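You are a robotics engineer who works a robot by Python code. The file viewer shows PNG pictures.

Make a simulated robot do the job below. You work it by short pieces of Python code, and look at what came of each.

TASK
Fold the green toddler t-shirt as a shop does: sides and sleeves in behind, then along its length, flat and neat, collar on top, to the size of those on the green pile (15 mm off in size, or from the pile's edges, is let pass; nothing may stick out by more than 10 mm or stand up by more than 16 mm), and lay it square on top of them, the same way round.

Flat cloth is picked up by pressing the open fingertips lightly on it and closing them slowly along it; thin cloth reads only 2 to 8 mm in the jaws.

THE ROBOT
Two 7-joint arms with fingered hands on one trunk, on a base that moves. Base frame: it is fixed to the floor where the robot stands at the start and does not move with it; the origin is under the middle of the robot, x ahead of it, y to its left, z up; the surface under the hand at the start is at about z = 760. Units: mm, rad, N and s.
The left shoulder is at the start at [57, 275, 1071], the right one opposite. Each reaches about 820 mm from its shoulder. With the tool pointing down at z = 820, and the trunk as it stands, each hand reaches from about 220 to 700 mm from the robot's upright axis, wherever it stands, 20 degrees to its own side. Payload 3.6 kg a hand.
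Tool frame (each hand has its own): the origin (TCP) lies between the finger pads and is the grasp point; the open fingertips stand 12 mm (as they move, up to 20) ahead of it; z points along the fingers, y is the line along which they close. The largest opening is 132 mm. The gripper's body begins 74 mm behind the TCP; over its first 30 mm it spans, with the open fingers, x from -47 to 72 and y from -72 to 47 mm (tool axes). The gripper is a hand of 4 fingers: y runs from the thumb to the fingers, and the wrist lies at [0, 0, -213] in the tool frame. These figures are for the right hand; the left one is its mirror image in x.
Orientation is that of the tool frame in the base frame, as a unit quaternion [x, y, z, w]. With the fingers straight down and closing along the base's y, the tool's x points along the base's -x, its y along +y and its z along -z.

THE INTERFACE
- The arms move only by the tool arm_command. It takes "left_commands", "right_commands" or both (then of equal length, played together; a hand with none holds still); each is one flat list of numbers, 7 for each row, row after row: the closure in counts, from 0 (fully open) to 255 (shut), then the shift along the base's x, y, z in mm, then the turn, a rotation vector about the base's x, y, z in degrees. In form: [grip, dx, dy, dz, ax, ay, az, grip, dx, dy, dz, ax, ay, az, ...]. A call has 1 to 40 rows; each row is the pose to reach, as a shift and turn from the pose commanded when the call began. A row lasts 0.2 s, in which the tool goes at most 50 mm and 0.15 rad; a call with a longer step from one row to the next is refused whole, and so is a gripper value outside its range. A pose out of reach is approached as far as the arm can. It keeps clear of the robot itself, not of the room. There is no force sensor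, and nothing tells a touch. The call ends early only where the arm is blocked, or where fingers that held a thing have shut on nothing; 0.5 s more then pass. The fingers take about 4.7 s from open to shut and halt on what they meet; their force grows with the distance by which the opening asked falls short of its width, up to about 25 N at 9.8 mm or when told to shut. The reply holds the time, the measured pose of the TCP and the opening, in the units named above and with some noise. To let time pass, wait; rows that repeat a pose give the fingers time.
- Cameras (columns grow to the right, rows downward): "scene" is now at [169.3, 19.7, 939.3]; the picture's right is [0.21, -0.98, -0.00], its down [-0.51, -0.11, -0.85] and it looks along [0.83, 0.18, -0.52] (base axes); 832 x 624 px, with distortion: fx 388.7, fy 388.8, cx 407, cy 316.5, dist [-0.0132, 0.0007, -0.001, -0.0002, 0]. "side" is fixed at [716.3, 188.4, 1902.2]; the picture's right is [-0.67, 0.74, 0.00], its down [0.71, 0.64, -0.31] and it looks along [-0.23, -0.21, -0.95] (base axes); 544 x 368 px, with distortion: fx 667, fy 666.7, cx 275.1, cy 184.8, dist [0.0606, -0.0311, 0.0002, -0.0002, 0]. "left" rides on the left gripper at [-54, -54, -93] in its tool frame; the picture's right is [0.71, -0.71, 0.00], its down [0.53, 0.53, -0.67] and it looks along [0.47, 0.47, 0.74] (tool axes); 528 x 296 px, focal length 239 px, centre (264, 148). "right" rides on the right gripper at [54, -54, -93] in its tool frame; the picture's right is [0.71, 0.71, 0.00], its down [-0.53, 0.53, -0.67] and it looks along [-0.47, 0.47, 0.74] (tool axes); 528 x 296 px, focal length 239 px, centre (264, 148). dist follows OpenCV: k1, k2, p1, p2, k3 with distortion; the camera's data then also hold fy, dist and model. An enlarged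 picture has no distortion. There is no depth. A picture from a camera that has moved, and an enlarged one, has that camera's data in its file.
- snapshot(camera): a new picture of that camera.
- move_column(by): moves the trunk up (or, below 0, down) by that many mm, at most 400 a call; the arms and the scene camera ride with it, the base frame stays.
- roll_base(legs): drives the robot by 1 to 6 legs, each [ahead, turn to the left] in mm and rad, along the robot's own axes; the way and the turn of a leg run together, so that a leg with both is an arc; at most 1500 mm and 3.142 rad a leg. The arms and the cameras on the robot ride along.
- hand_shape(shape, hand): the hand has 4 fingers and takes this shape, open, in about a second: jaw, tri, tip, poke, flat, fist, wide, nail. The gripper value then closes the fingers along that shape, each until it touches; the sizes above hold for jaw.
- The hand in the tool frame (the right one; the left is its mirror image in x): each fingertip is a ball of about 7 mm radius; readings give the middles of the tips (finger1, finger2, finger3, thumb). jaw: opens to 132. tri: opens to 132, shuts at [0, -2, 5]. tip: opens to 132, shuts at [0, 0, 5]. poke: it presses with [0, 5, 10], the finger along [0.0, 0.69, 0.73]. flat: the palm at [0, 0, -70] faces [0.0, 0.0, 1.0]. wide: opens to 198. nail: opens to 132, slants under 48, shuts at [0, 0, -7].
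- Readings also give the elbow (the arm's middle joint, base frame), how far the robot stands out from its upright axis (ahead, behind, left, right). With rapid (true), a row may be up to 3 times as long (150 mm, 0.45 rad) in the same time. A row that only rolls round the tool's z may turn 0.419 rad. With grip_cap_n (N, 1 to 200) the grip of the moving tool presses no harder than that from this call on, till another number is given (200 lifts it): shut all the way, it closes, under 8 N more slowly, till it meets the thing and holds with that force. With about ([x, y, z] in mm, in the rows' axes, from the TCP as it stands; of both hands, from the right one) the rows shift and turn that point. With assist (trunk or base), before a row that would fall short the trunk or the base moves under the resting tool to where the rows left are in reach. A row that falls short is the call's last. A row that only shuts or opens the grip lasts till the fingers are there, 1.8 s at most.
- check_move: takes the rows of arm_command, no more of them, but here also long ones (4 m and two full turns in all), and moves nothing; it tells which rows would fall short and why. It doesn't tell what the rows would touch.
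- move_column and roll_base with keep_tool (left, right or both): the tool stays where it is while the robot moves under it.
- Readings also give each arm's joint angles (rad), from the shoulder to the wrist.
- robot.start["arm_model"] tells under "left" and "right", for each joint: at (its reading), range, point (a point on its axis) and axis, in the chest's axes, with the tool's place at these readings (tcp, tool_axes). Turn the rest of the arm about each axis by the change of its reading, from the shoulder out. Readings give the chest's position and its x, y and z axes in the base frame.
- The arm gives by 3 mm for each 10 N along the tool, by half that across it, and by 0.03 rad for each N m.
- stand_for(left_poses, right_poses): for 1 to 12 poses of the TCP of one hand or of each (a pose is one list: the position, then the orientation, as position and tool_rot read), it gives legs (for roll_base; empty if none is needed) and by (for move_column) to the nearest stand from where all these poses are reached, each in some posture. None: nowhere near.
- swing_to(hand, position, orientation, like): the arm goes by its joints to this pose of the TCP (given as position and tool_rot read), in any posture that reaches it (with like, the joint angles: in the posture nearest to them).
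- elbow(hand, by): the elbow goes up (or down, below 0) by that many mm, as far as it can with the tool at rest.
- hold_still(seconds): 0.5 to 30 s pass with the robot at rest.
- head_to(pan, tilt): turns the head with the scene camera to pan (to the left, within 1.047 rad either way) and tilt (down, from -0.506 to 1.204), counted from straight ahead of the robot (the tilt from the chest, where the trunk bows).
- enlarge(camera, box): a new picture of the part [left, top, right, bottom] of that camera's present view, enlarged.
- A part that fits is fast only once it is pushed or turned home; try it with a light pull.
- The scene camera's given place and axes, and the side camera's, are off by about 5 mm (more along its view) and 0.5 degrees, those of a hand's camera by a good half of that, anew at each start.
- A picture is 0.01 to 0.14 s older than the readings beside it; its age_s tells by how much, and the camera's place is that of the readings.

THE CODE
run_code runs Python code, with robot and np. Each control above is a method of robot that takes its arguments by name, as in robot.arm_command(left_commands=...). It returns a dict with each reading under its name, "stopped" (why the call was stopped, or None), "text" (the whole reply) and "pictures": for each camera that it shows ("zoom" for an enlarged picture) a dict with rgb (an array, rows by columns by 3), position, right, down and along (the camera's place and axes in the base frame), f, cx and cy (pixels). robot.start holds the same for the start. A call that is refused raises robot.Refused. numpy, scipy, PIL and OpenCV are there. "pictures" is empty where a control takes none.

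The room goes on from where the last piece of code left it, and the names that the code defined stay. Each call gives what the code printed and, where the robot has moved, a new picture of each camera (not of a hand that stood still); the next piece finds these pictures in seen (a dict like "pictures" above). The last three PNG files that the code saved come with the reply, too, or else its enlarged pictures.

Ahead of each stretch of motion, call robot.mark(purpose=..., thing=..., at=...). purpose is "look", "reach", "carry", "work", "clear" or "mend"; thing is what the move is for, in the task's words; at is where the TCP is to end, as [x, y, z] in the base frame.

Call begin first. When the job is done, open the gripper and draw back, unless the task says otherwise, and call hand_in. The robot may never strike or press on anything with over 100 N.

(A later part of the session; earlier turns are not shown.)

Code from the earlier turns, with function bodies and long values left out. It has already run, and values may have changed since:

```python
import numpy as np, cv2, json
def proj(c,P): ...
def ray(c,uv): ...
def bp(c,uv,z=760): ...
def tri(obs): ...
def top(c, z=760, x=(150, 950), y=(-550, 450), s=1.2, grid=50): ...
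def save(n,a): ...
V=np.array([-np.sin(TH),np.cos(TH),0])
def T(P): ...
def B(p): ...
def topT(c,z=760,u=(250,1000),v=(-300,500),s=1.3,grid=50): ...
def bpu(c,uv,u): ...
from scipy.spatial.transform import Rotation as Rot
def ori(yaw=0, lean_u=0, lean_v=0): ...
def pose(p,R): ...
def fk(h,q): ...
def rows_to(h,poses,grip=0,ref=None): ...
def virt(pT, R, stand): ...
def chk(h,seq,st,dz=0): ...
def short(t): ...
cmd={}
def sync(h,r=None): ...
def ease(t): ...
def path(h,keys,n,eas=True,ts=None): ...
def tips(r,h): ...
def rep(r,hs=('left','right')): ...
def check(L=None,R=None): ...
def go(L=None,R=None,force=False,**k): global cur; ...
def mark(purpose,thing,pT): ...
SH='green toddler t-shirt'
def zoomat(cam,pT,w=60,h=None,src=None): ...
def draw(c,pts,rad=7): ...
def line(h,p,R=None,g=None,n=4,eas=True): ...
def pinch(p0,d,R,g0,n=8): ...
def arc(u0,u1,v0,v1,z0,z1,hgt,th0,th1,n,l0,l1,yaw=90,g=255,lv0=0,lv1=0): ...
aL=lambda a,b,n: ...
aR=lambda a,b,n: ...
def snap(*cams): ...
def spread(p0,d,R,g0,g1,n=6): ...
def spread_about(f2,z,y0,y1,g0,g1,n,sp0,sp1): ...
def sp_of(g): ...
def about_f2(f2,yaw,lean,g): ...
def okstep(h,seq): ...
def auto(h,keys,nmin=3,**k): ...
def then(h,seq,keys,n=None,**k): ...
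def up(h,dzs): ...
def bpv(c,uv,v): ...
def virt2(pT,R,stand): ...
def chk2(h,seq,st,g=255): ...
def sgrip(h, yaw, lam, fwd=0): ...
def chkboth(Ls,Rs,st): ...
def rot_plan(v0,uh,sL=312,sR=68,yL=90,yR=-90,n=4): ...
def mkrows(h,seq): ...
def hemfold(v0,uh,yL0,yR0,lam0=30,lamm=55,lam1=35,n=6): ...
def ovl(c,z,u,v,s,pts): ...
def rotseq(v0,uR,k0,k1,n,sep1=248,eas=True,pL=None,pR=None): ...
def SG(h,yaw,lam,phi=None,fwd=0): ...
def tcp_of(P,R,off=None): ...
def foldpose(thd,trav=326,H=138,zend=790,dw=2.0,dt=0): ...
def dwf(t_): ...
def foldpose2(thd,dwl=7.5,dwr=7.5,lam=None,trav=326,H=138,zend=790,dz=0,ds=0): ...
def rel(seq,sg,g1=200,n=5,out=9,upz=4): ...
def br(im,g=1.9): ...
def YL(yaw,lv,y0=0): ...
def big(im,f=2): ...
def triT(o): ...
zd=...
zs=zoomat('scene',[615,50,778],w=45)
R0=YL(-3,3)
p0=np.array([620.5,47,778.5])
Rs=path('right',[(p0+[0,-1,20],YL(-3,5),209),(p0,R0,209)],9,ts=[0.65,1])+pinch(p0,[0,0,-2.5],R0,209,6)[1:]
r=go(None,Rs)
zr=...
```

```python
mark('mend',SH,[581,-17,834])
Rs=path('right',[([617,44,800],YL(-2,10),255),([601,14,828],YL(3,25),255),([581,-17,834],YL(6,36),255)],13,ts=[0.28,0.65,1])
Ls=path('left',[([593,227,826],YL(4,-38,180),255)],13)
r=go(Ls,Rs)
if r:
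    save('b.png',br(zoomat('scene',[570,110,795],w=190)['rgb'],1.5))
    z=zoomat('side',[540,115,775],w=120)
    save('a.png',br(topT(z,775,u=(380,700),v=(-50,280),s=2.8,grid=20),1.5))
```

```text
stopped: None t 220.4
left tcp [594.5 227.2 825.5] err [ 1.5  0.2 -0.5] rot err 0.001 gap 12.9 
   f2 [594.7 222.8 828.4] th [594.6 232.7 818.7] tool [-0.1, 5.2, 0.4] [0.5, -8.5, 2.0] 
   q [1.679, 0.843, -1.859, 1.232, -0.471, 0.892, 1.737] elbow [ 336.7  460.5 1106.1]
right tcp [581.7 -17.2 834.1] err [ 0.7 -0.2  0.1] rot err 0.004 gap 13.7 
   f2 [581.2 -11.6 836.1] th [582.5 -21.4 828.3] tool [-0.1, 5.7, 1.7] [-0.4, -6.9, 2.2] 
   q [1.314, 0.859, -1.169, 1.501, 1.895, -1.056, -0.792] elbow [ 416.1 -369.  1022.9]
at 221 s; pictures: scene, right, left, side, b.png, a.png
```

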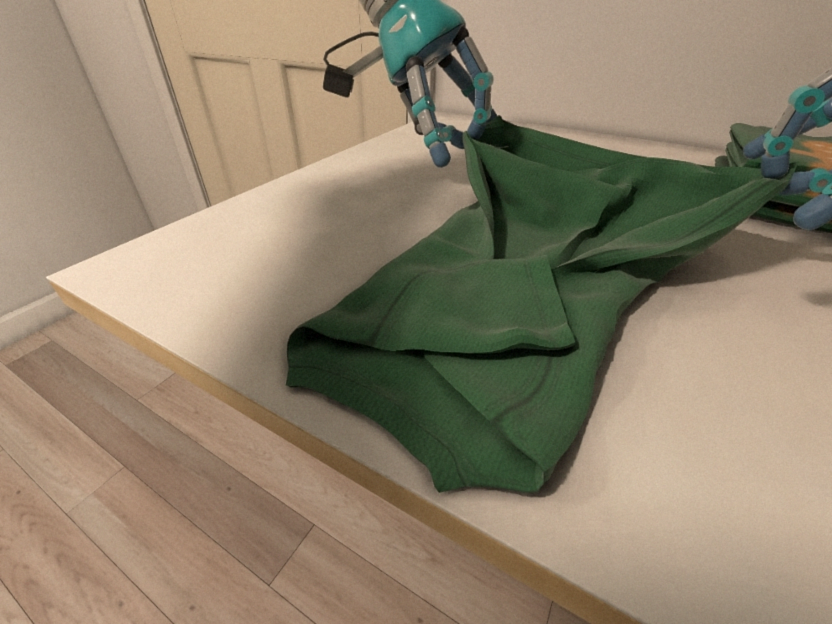

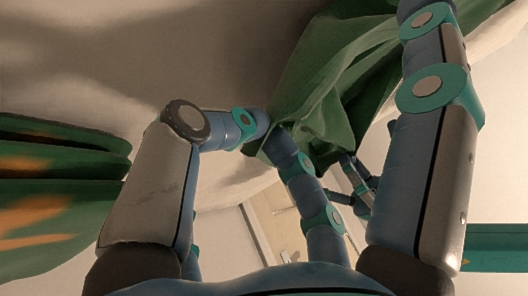

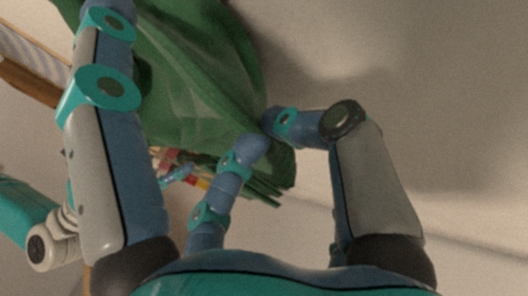

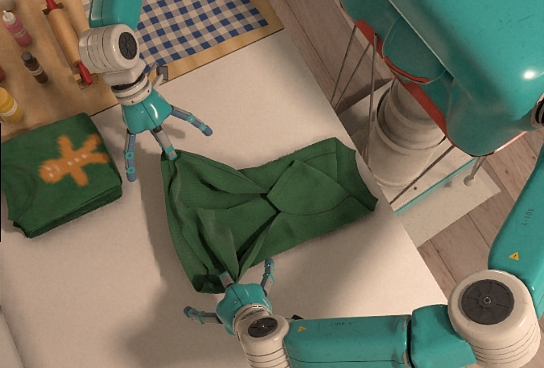

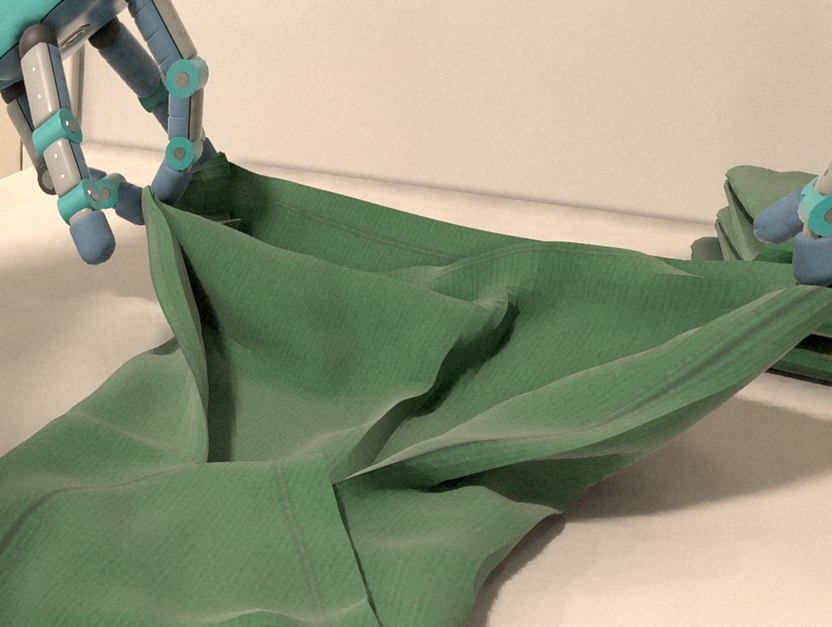

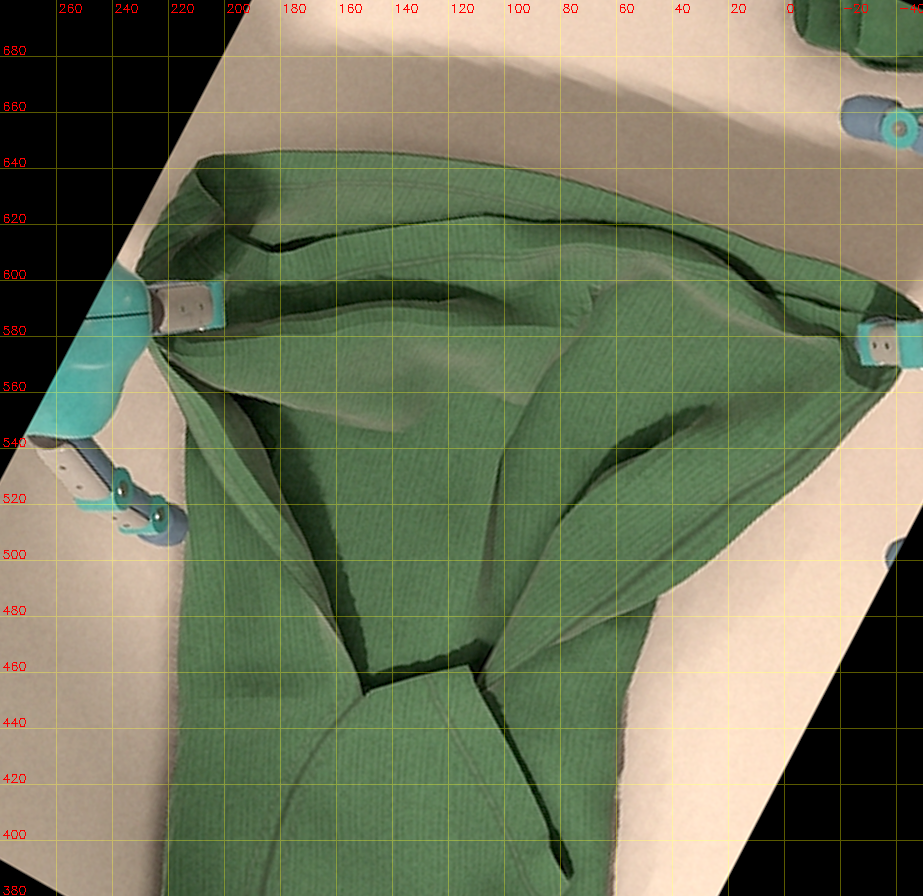

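```python
mark('mend',SH,[574,-28,833])
Rs=path('right',[([574,-28,833],YL(8,38),255)],4)
Ls=path('left',[([589,233,824],YL(4,-40,180),255)],4)
r=go(Ls,Rs)
save('b.png',br(zoomat('scene',[570,110,795],w=190)['rgb'],1.5))
z=zoomat('side',[540,115,775],w=120)
save('a.png',br(topT(z,775,u=(380,700),v=(-50,280),s=2.8,grid=20),1.5))
```

```text
stopped: None t 222.0
left tcp [590.4 233.  823. ] err [ 1.4 -0.  -1. ] rot err 0.006 gap 12.9 
   f2 [590.6 228.8 826. ] th [590.5 238.2 816. ] tool [-0.1, 5.2, 0.4] [0.5, -8.5, 2.0] 
   q [1.646, 0.871, -1.834, 1.243, -0.45, 0.895, 1.698] elbow [ 332.2  469.7 1099.2]
right tcp [574.2 -28.5 833.3] err [ 0.2 -0.5  0.3] rot err 0.008 gap 13.7 
   f2 [573.6 -23.  835.5] th [575.2 -32.4 827.3] tool [-0.1, 5.7, 1.7] [-0.4, -6.9, 2.2] 
   q [1.288, 0.901, -1.164, 1.527, 1.953, -1.044, -0.867] elbow [ 409.5 -383.2 1020.9]
at 222 s; pictures: scene, right, left, side, b.png, a.png
```

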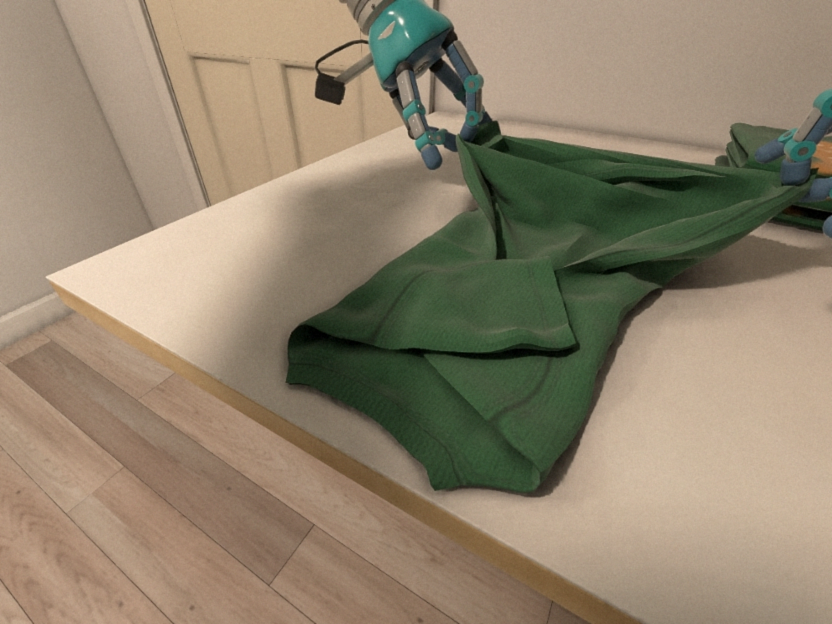

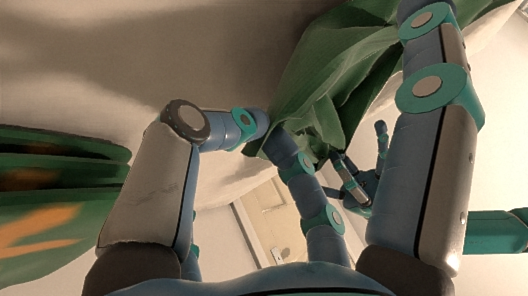

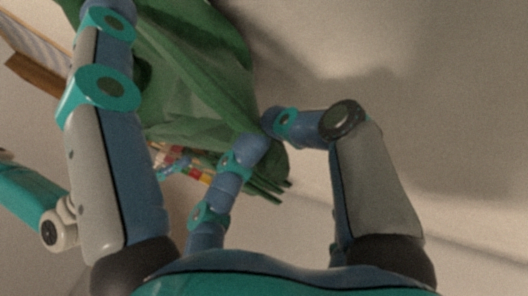

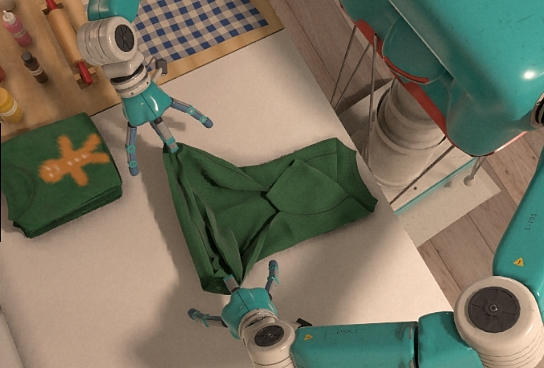

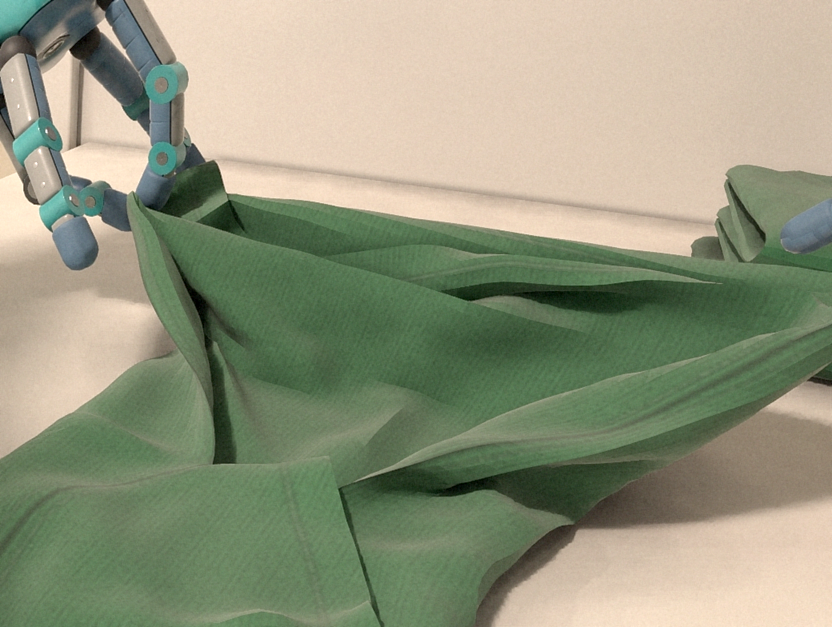

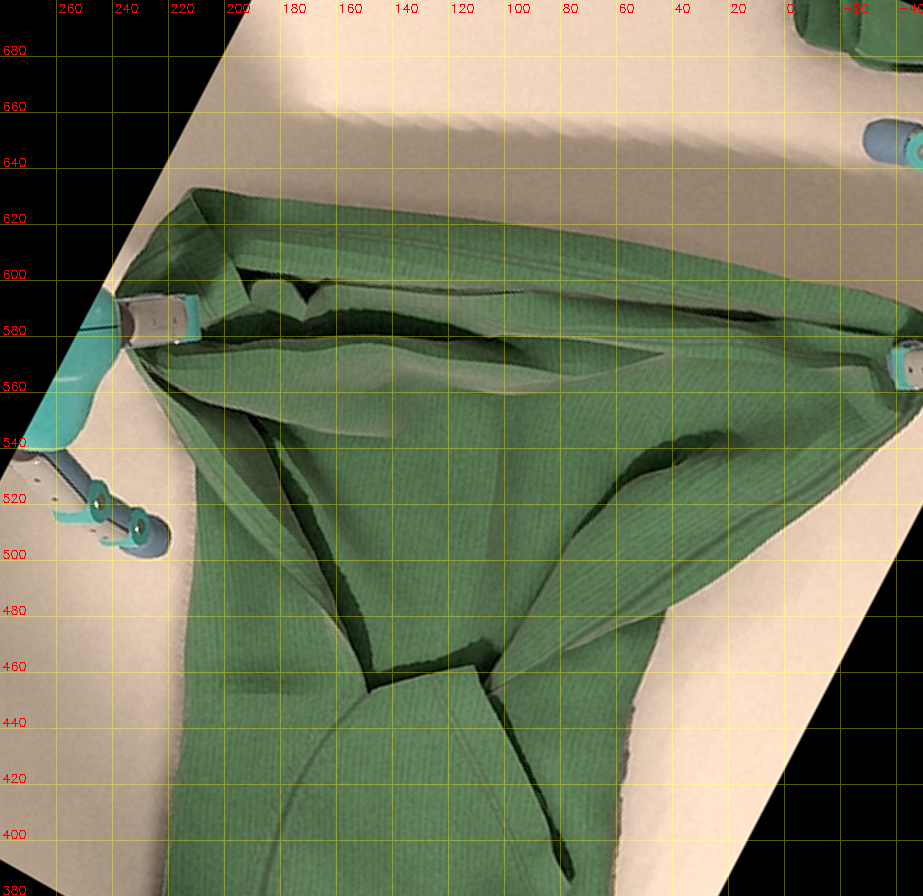

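```python
mark('mend',SH,[629,44,827])
Rs=path('right',[([604,6,834],YL(4,30),255),([629,44,827],YL(-3,14),255)],12)
Ls=path('left',[([600,214,827],YL(2,-34,180),255),([609,196,825],YL(0,-28,180),255)],12)
r=go(Ls,Rs)
save('b.png',br(zoomat('scene',[570,110,795],w=160)['rgb'],1.5))
z=zoomat('side',[540,115,775],w=120)
save('a.png',br(topT(z,775,u=(380,700),v=(-50,280),s=2.8,grid=20),1.5))
```

```text
stopped: None t 225.2
left tcp [610.4 195.7 824.6] err [ 1.4 -0.3 -0.4] rot err 0.005 gap 12.9 
   f2 [610.3 190.9 826.7] th [610.8 202.2 818.8] tool [-0.1, 5.2, 0.4] [0.5, -8.5, 2.0] 
   q [1.765, 0.663, -1.929, 1.082, -0.548, 0.981, 1.822] elbow [ 361.5  404.8 1115. ]
right tcp [629.4  43.5 826.8] err [ 0.4 -0.5 -0.2] rot err 0.005 gap 13.3 
   f2 [629.8  49.4 826.5] th [629.5  37.3 823. ] tool [-0.1, 5.7, 1.7] [-0.4, -6.9, 2.2] 
   q [1.592, 0.48, -1.368, 1.042, 1.751, -1.269, -0.557] elbow [ 443.4 -232.3 1059.9]
at 225 s; pictures: scene, right, left, side, b.png, a.png
```

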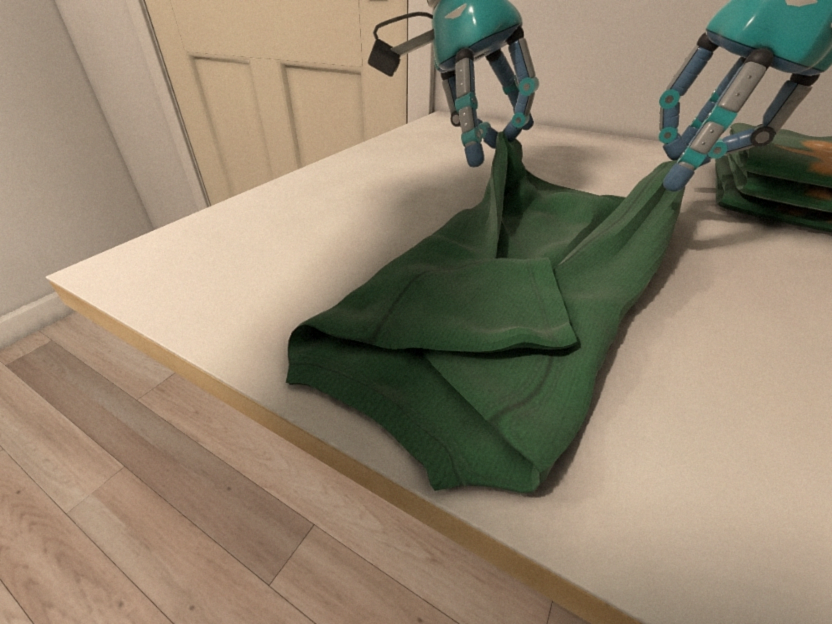

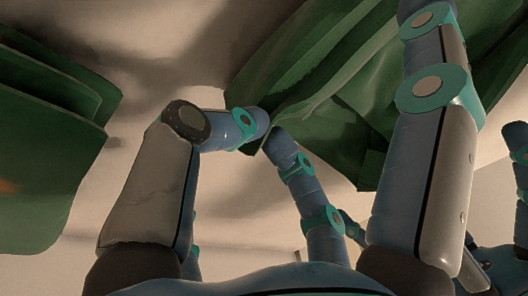

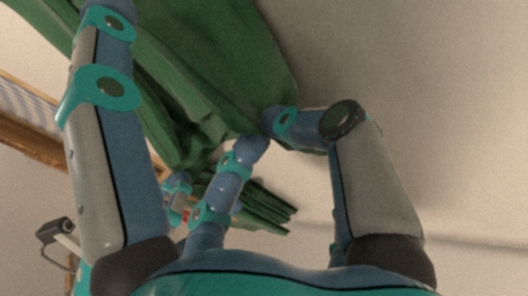

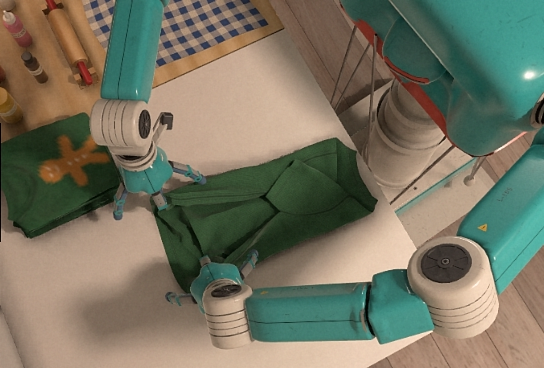

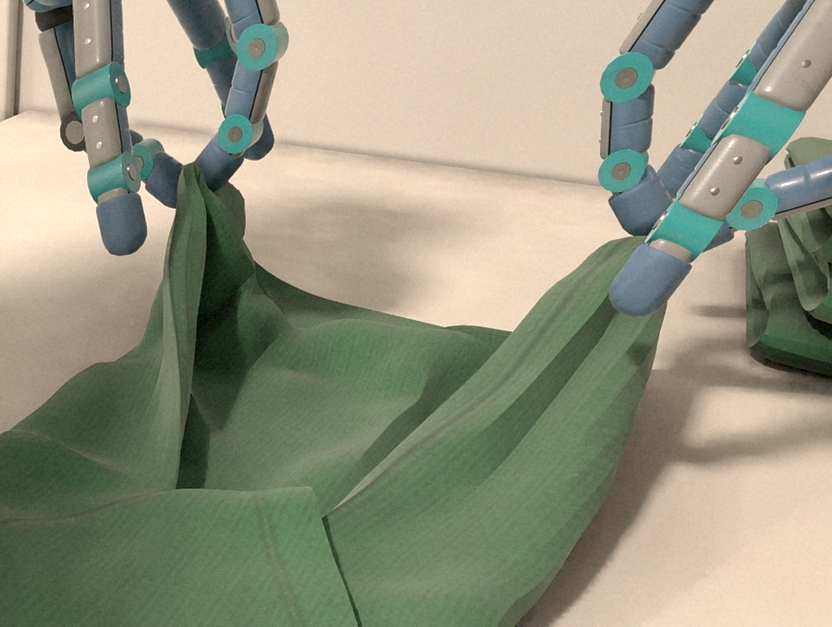

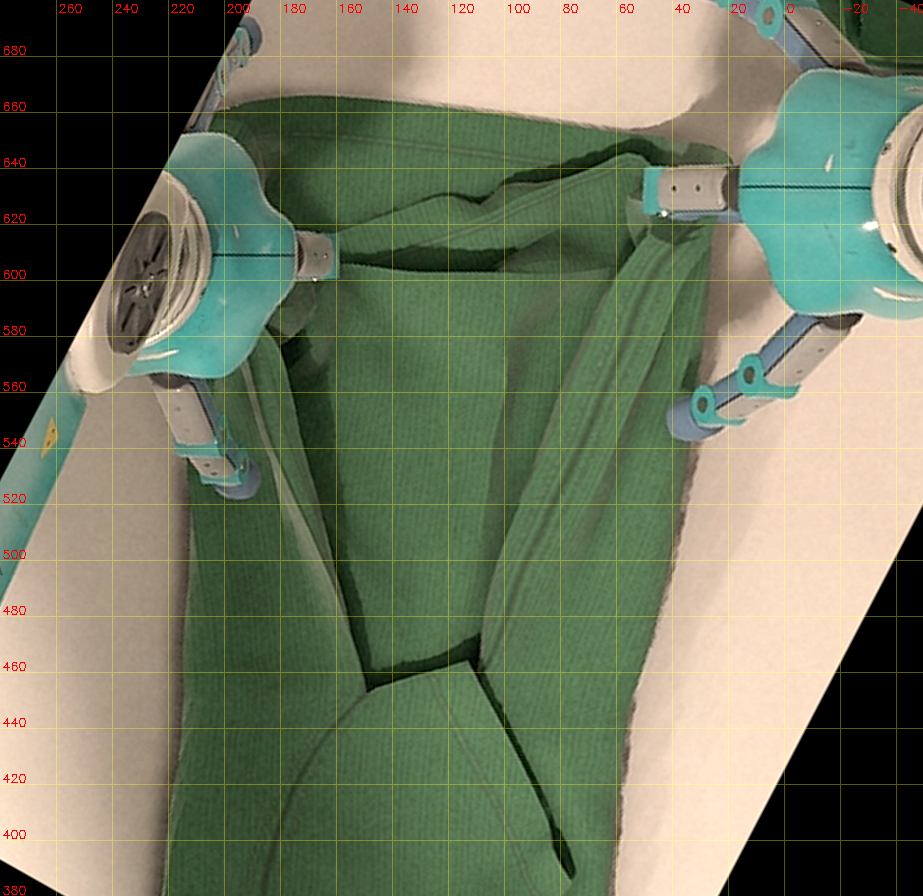

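```python
for lam,fw in ((6,0),(10,0),(14,0),(10,5),(18,0)):
    Rf=Rot.from_rotvec(-V*np.radians(fw))*YL(-5,lam)
    Rs=path('right',[([637,70,815],Rf,255),([641,83,783],Rf,255)],9)
    print(lam,fw,check(None,Rs)[:150])
```

```text
6 0 every row is in reach
10 0 every row is in reach
14 0 every row is in reach
10 5 every row is in reach
18 0 every row is in reach
at 225 s; pictures: scene, side
```

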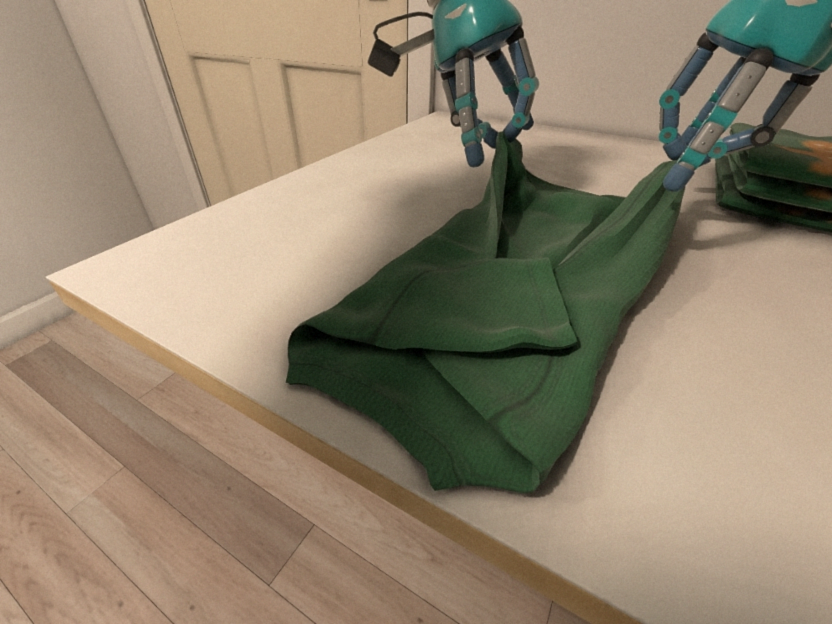

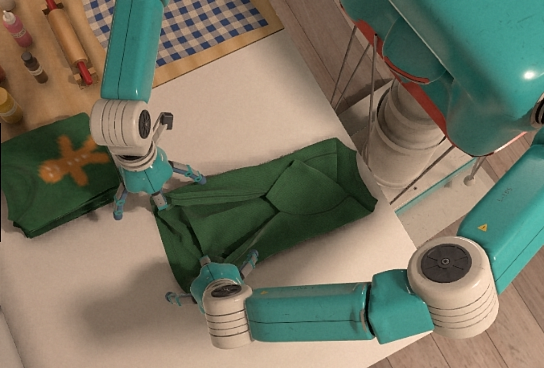

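```python
Rf=YL(-5,6)
mark('mend',SH,[641,83,785])
Rs=path('right',[([637,70,815],YL(-5,8),255),([641,83,785],Rf,255)],9)
r=go(None,Rs)
save('b.png',br(zoomat('scene',[590,110,785],w=130)['rgb'],1.5))
z=zoomat('side',[540,115,775],w=120)
save('a.png',br(topT(z,772,u=(380,700),v=(-50,280),s=2.8,grid=20),1.5))
save('c.png',br(ovl(seen['right'],768,(540,720),(-10,170),4,tips(r,'right')),1.5))
```

```text
stopped: None t 227.2
right tcp [641.2  82.9 785.1] err [ 0.2 -0.1  0.1] rot err 0.006 gap 13.3 
   f2 [641.8  88.7 784. ] th [641.   76.3 782.2] tool [-0.1, 5.7, 1.7] [-0.4, -6.9, 2.2] 
   q [1.621, 0.117, -1.407, 0.496, 1.714, -1.356, -0.702] elbow [ 418.8 -124.  1035. ]
at 227 s; pictures: scene, right, side, b.png, a.png, c.png
```

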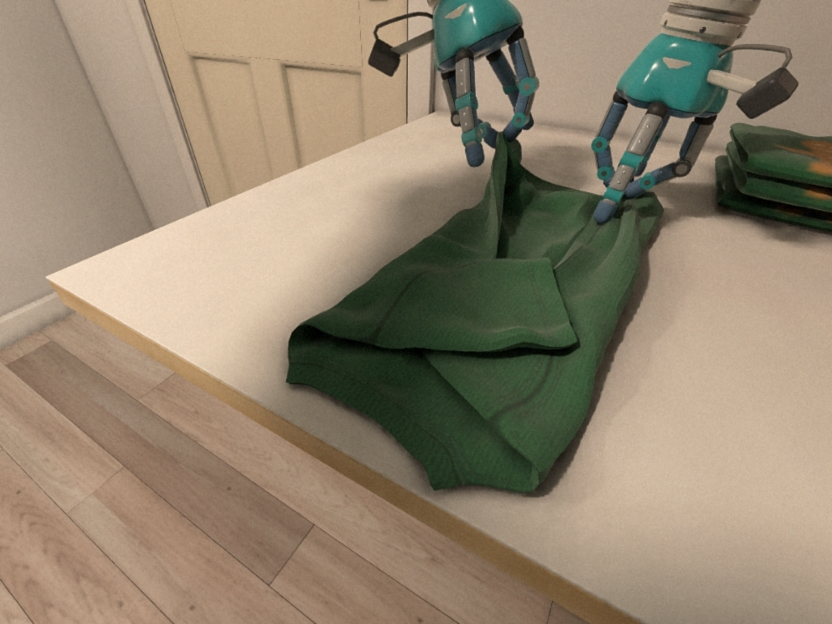

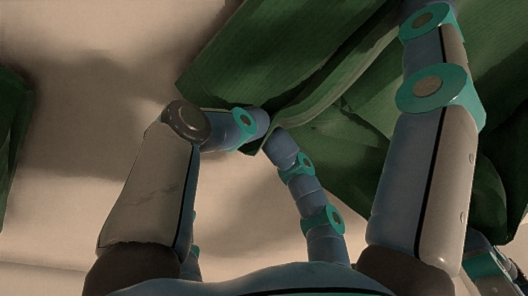

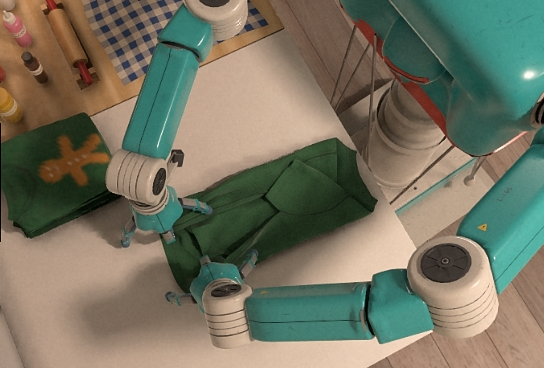

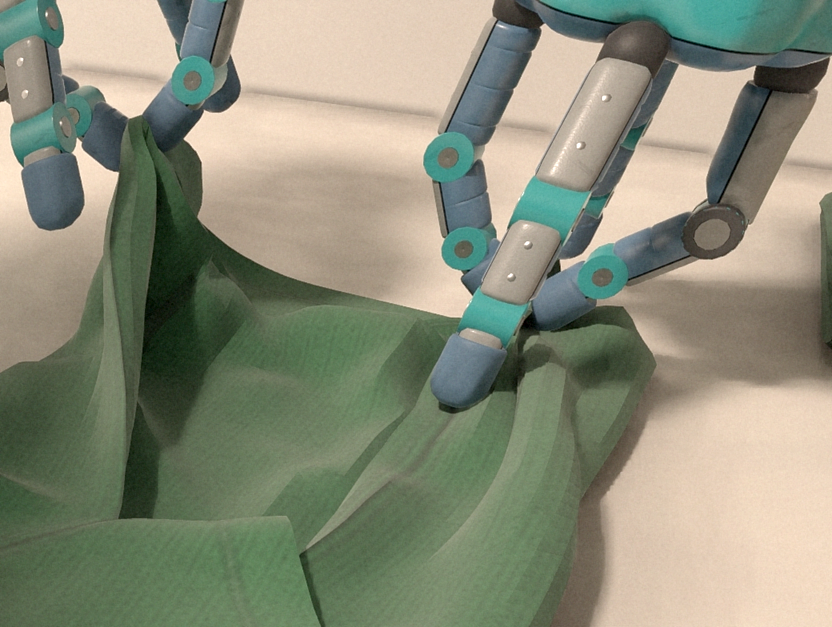

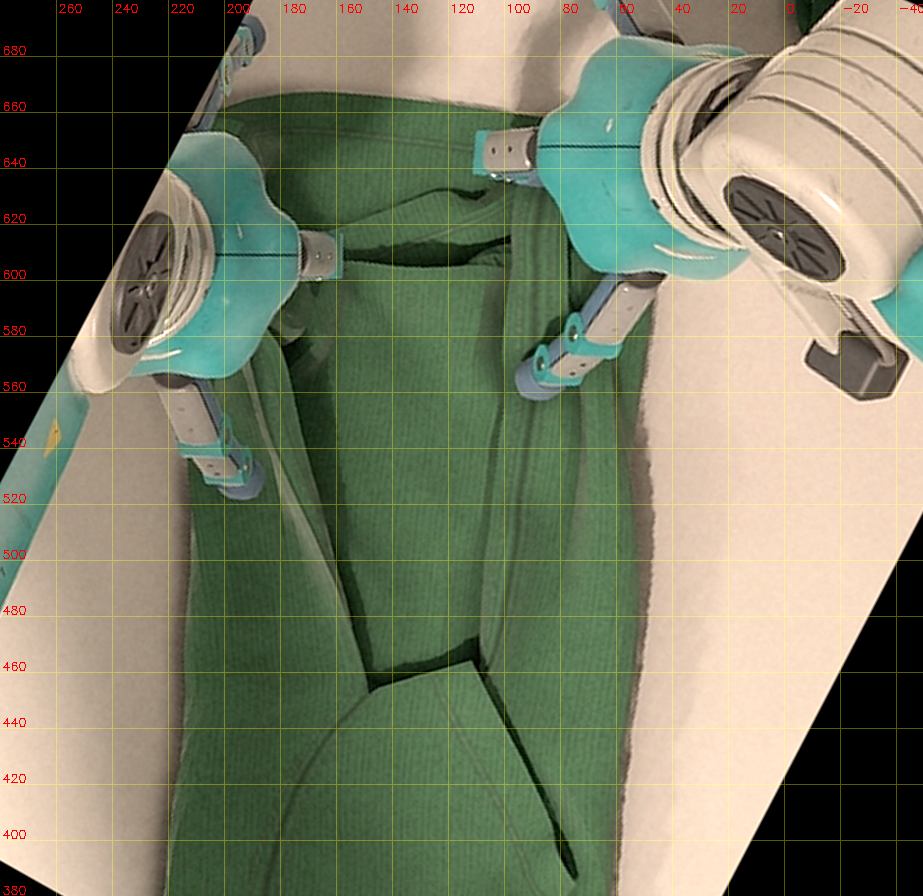

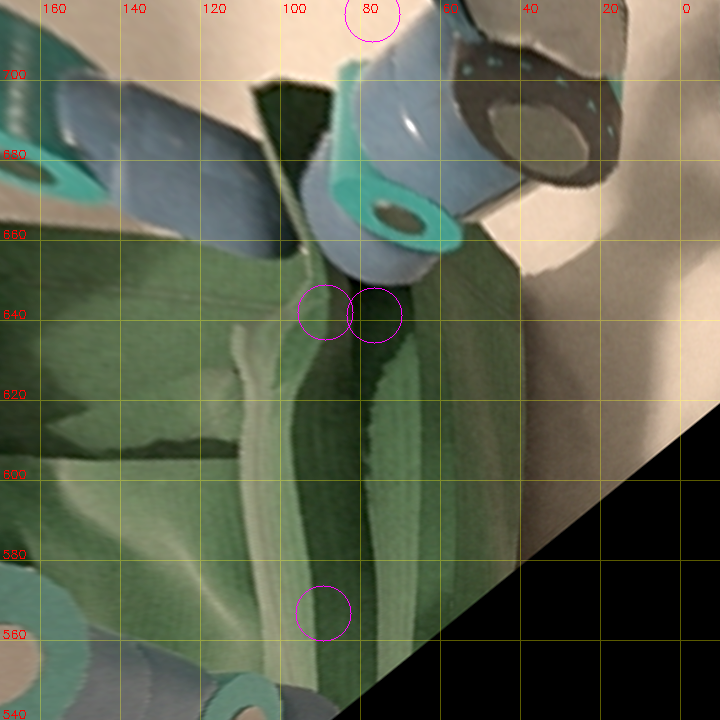

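```python
mark('mend',SH,[627,140,785])
Rs=path('right',[([642,88,780],YL(-5,7),255)],2)
p0=Rs[-1][0];R0=Rs[-1][1]
Rs+=spread(p0,[0,3,3],R0,255,218,3)
Rs=then('right',Rs,[(p0+[0,1,22],YL(-5,9),214),([618,35,838],YL(-4,14),205)],9)
nl=len(Rs)
Ls=[cmd['left']]*9
Ls=then('left',Ls,[([619,166,816],YL(-3,-12,180),255),([627,141,786],YL(-5,-2,180),255)],11)
Rs+=[Rs[-1]]*(len(Ls)-len(Rs))
print(okstep('left',Ls),okstep('right',Rs))
r=go(Ls,Rs)
if r:
    save('b.png',br(zoomat('scene',[590,120,785],w=130)['rgb'],1.5))
    z=zoomat('side',[540,115,775],w=120)
    save('a.png',br(topT(z,772,u=(380,700),v=(-50,280),s=2.8,grid=20),1.5))
    save('c.png',br(ovl(seen['left'],768,(540,720),(70,250),4,tips(r,'left')),1.5))
```

```text
True True
stopped: None t 231.7
left tcp [628.  140.9 784.8] err [ 1.  -0.1 -1.2] rot err 0.003 gap 12.5 
   f2 [627.8 136.4 783.8] th [629.2 149.3 782.5] tool [0.2, 4.5, 1.2] [0.5, -8.5, 2.0] 
   q [1.82, 0.197, -2.121, 0.677, -0.728, 1.175, 1.984] elbow [ 378.7  265.1 1088.1]
right tcp [618.5  34.6 838. ] err [ 0.5 -0.4  0. ] rot err 0.004 gap 24.2 
   f2 [619.7  55.  836.2] th [617.9  16.1 828.2] tool [0.1, 19.4, 6.7] [-0.6, -20.3, 5.0] 
   q [1.606, 0.545, -1.382, 1.159, 1.751, -1.26, -0.482] elbow [ 443.8 -250.2 1070.9]
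at 232 s; pictures: scene, right, left, side, b.png, a.png, c.png
```

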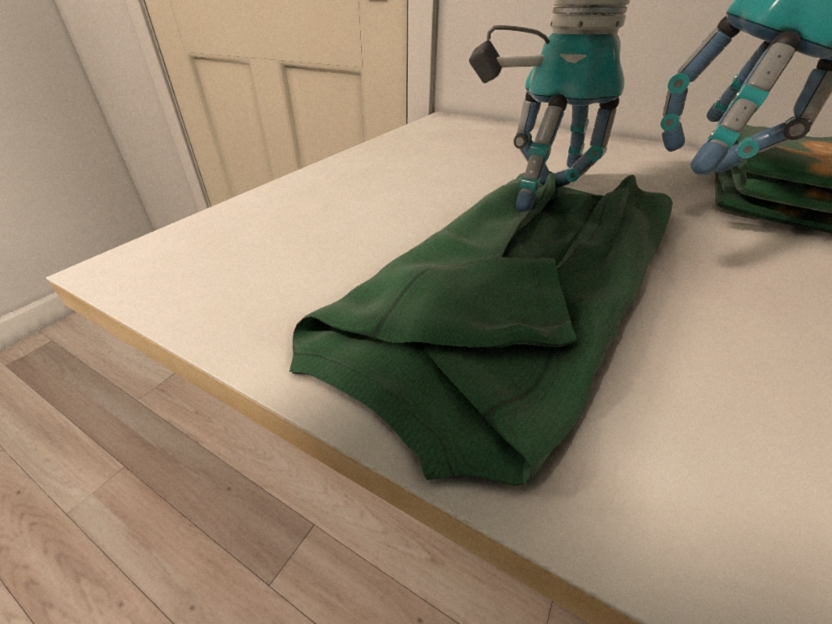

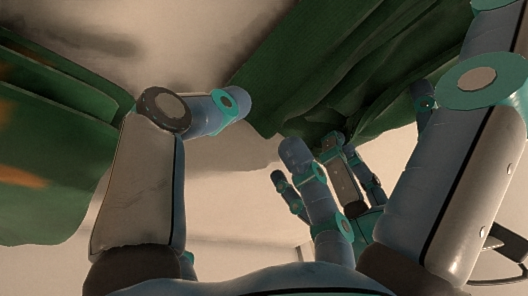

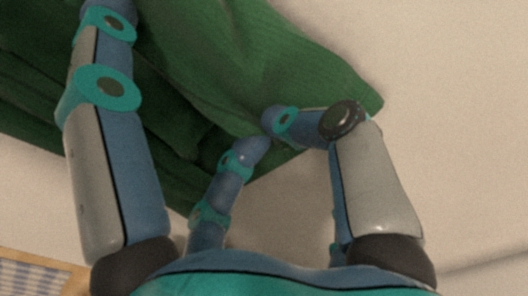

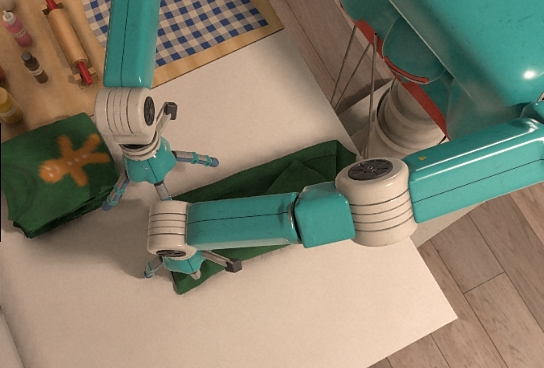

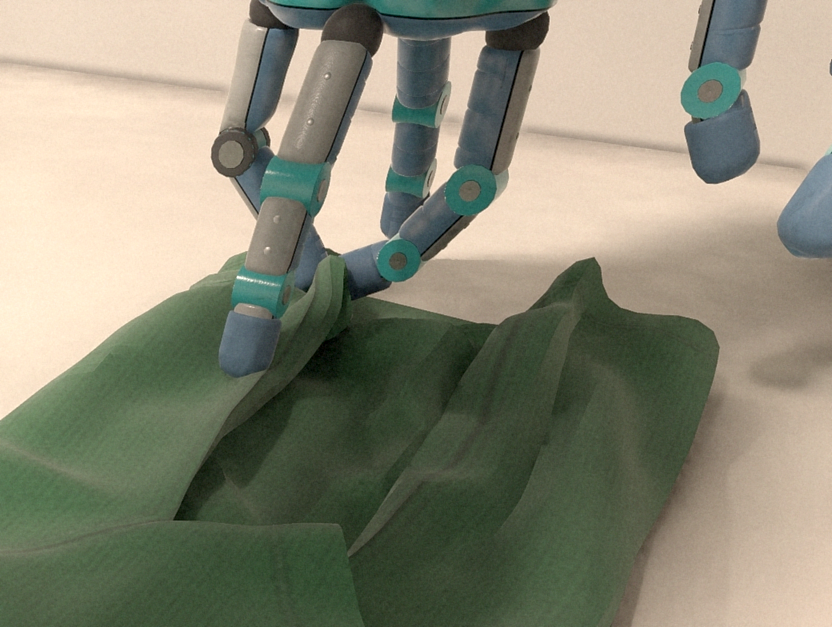

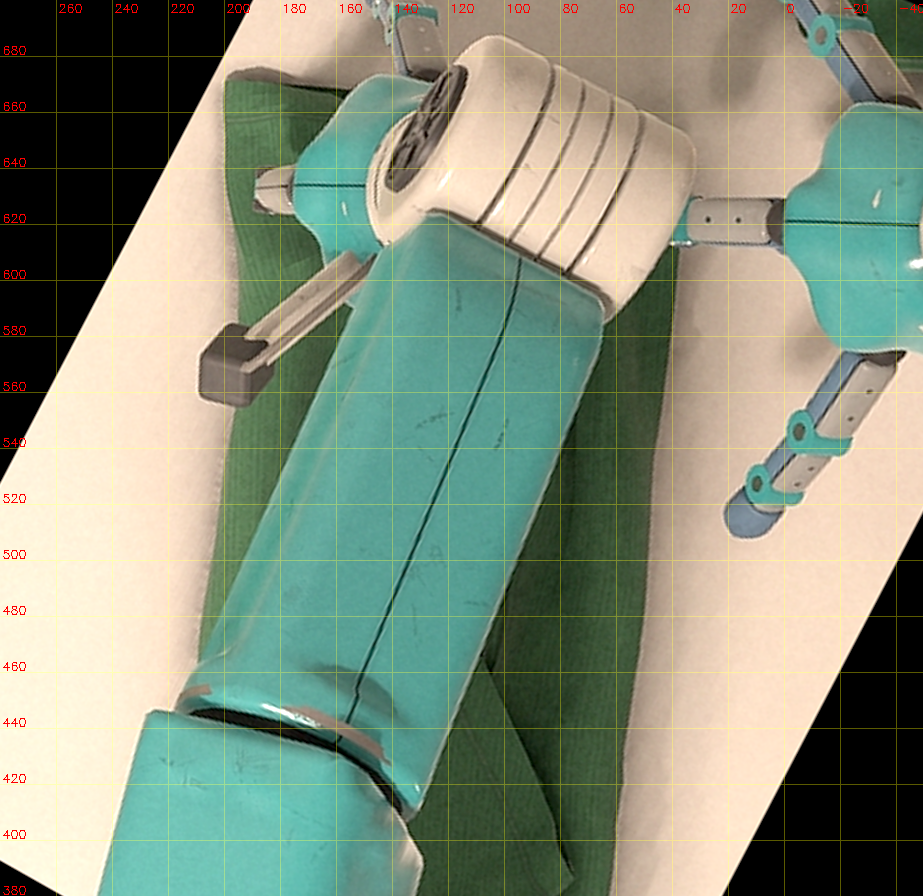

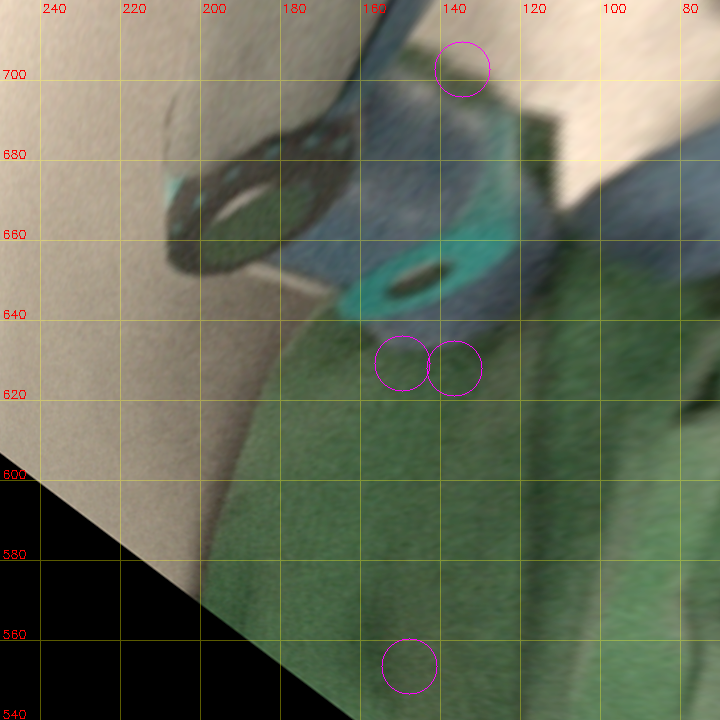

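```python
mark('clear',SH,[640,250,845])
Ls=path('left',[([627,147,781],cmd['left'][1],255)],2)
p0=Ls[-1][0];R0=Ls[-1][1]
Ls+=spread(p0,[0,0,3],R0,255,218,3)
Ls=then('left',Ls,[(p0+[0,3,24],YL(-5,-4,180),214),([645,250,842],YL(-5,-18,180),205)],11)
r=go(Ls,None)
if r:
    zs=zoomat('scene',[600,120,778],w=110)
    save('b.png',br(zs['rgb'],1.5))
    zd=zoomat('side',[570,125,775],w=80)
    save('a.png',br(topT(zd,772,u=(430,700),v=(10,240),s=3.6,grid=20),1.5))
    zl=zoomat('left',[630,140,775],w=100)
    save('c.png',br(big(zl['rgb']),1.7))
```

```text
stopped: None t 235.6
left tcp [646.2 250.  841.1] err [ 1.2  0.  -0.9] rot err 0.005 gap 24.6 
   f2 [644.4 230.1 841.4] th [648.3 266.8 830.6] tool [0.0, 19.1, 6.0] [0.6, -19.4, 4.7] 
   q [1.761, 0.541, -1.957, 0.71, -0.616, 1.258, 1.663] elbow [ 372.   370.3 1104.2]
at 236 s; pictures: scene, left, side, b.png, a.png, c.png
```

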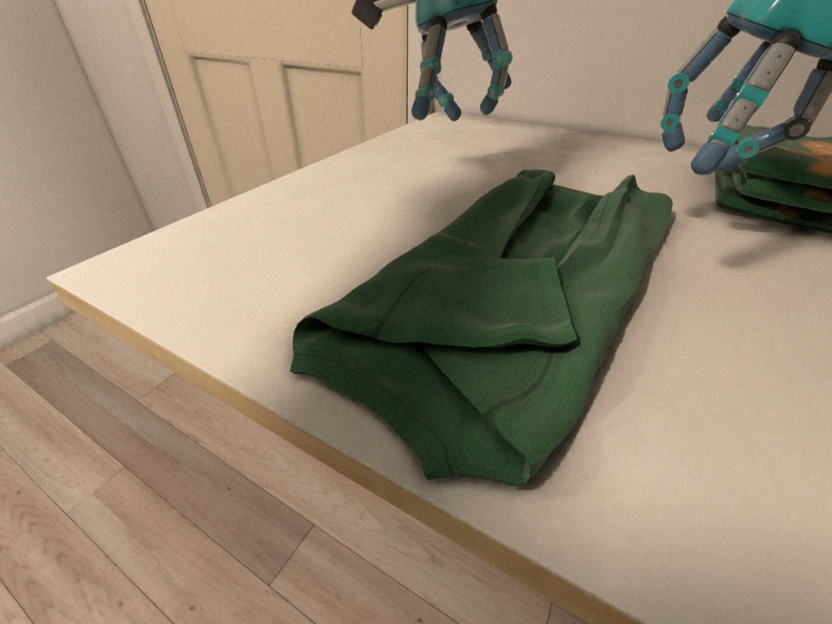

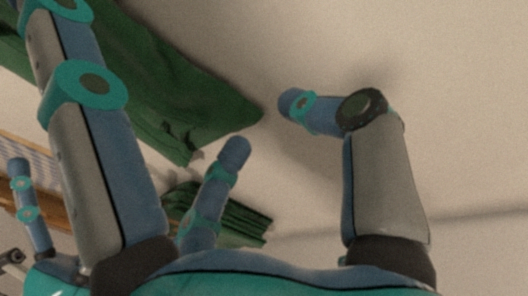

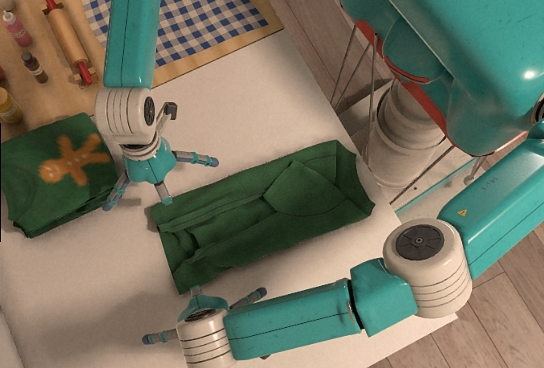

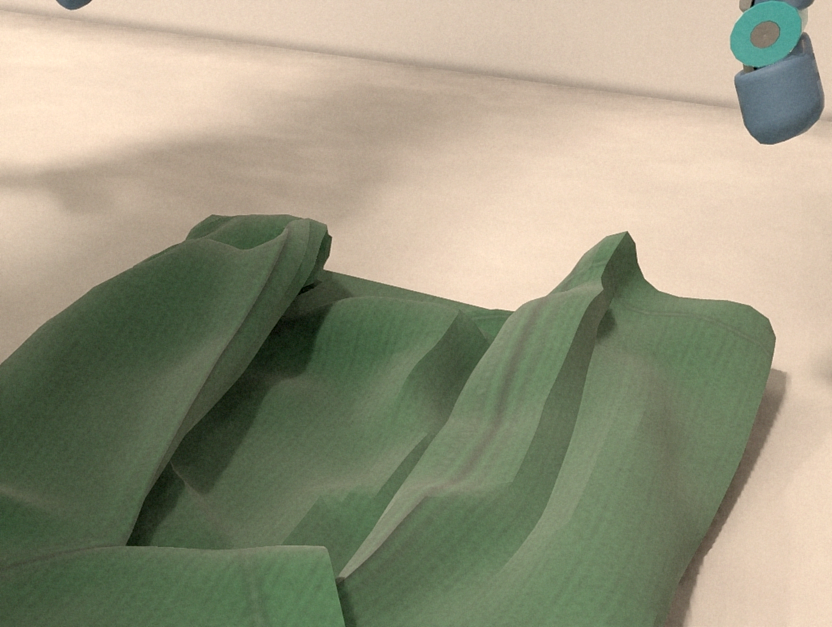

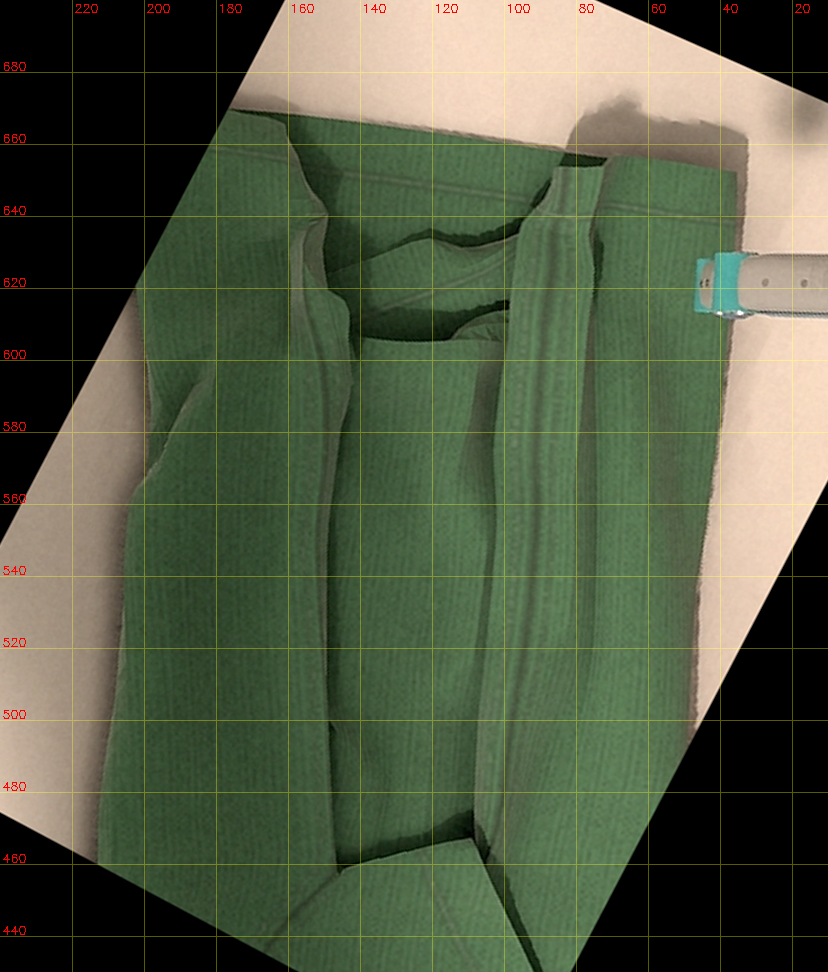

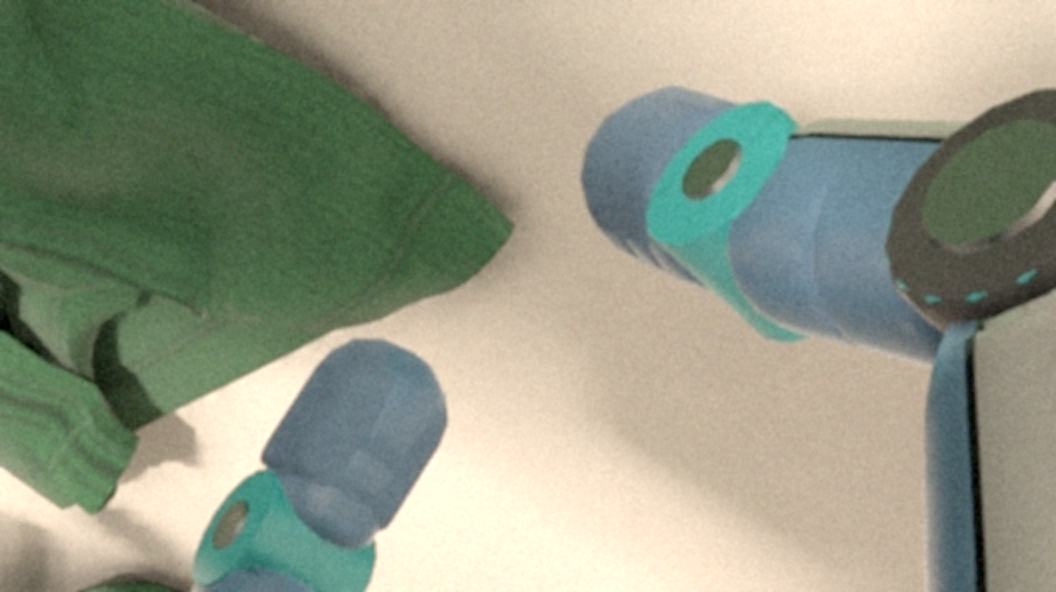

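```python
def at_u(c,uv,u0):
    o=T(c['position']);d=T(ray(c,uv));return o+d*(u0-o[0])/d[0]
print(at_u(zs,(360,296),605),at_u(zs,(458,310),607),at_u(zs,(625,233),652),at_u(zs,(305,220),630))
mark('mend',SH,[612,122,812])
Ls=auto('left',[([630,170,828],ori(125),200),([612,122,812],ori(86),196)],nmin=12)
Rs=path('right',[([600,-45,862],YL(-4,16),205)],8);Rs+=[Rs[-1]]*(len(Ls)-len(Rs))
print(len(Ls))
r=go(Ls,Rs)
if r:
    zl2=robot.enlarge(camera='left',box=[150,20,400,200])['pictures']['zoom']
    save('a.png',br(big(zl2['rgb']),1.7))
    save('b.png',br(ovl(seen['left'],772,(560,690),(60,200),6,tips(r,'left')),1.7))
```

```text
[605.  135.8 778.9] [607.  111.1 779.3] [652.   79.9 791.5] [630.  159.1 787.9]
15
stopped: None t 239.0
left tcp [612.8 121.8 810.9] err [ 0.8 -0.2 -1.1] rot err 0.003 gap 29.6 
   f2 [590.5 122.9 805.6] th [635.5 120.6 806.1] tool [0.5, 22.3, 5.3] [-0.4, -22.7, 4.8] 
   q [1.862, 0.239, -1.963, 0.803, -0.916, 1.23, 0.579] elbow [ 377.7  271.  1106. ]
right tcp [600.3 -44.9 861.9] err [ 0.3  0.1 -0.1] rot err 0.003 gap 24.2 
   f2 [601.6 -24.4 860.8] th [599.7 -63.  851.5] tool [0.1, 19.4, 6.7] [-0.6, -20.3, 5.0] 
   q [1.566, 0.836, -1.344, 1.464, 1.778, -1.255, -0.468] elbow [ 428.8 -340.  1084.9]
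at 239 s; pictures: scene, right, left, side, a.png, b.png
```

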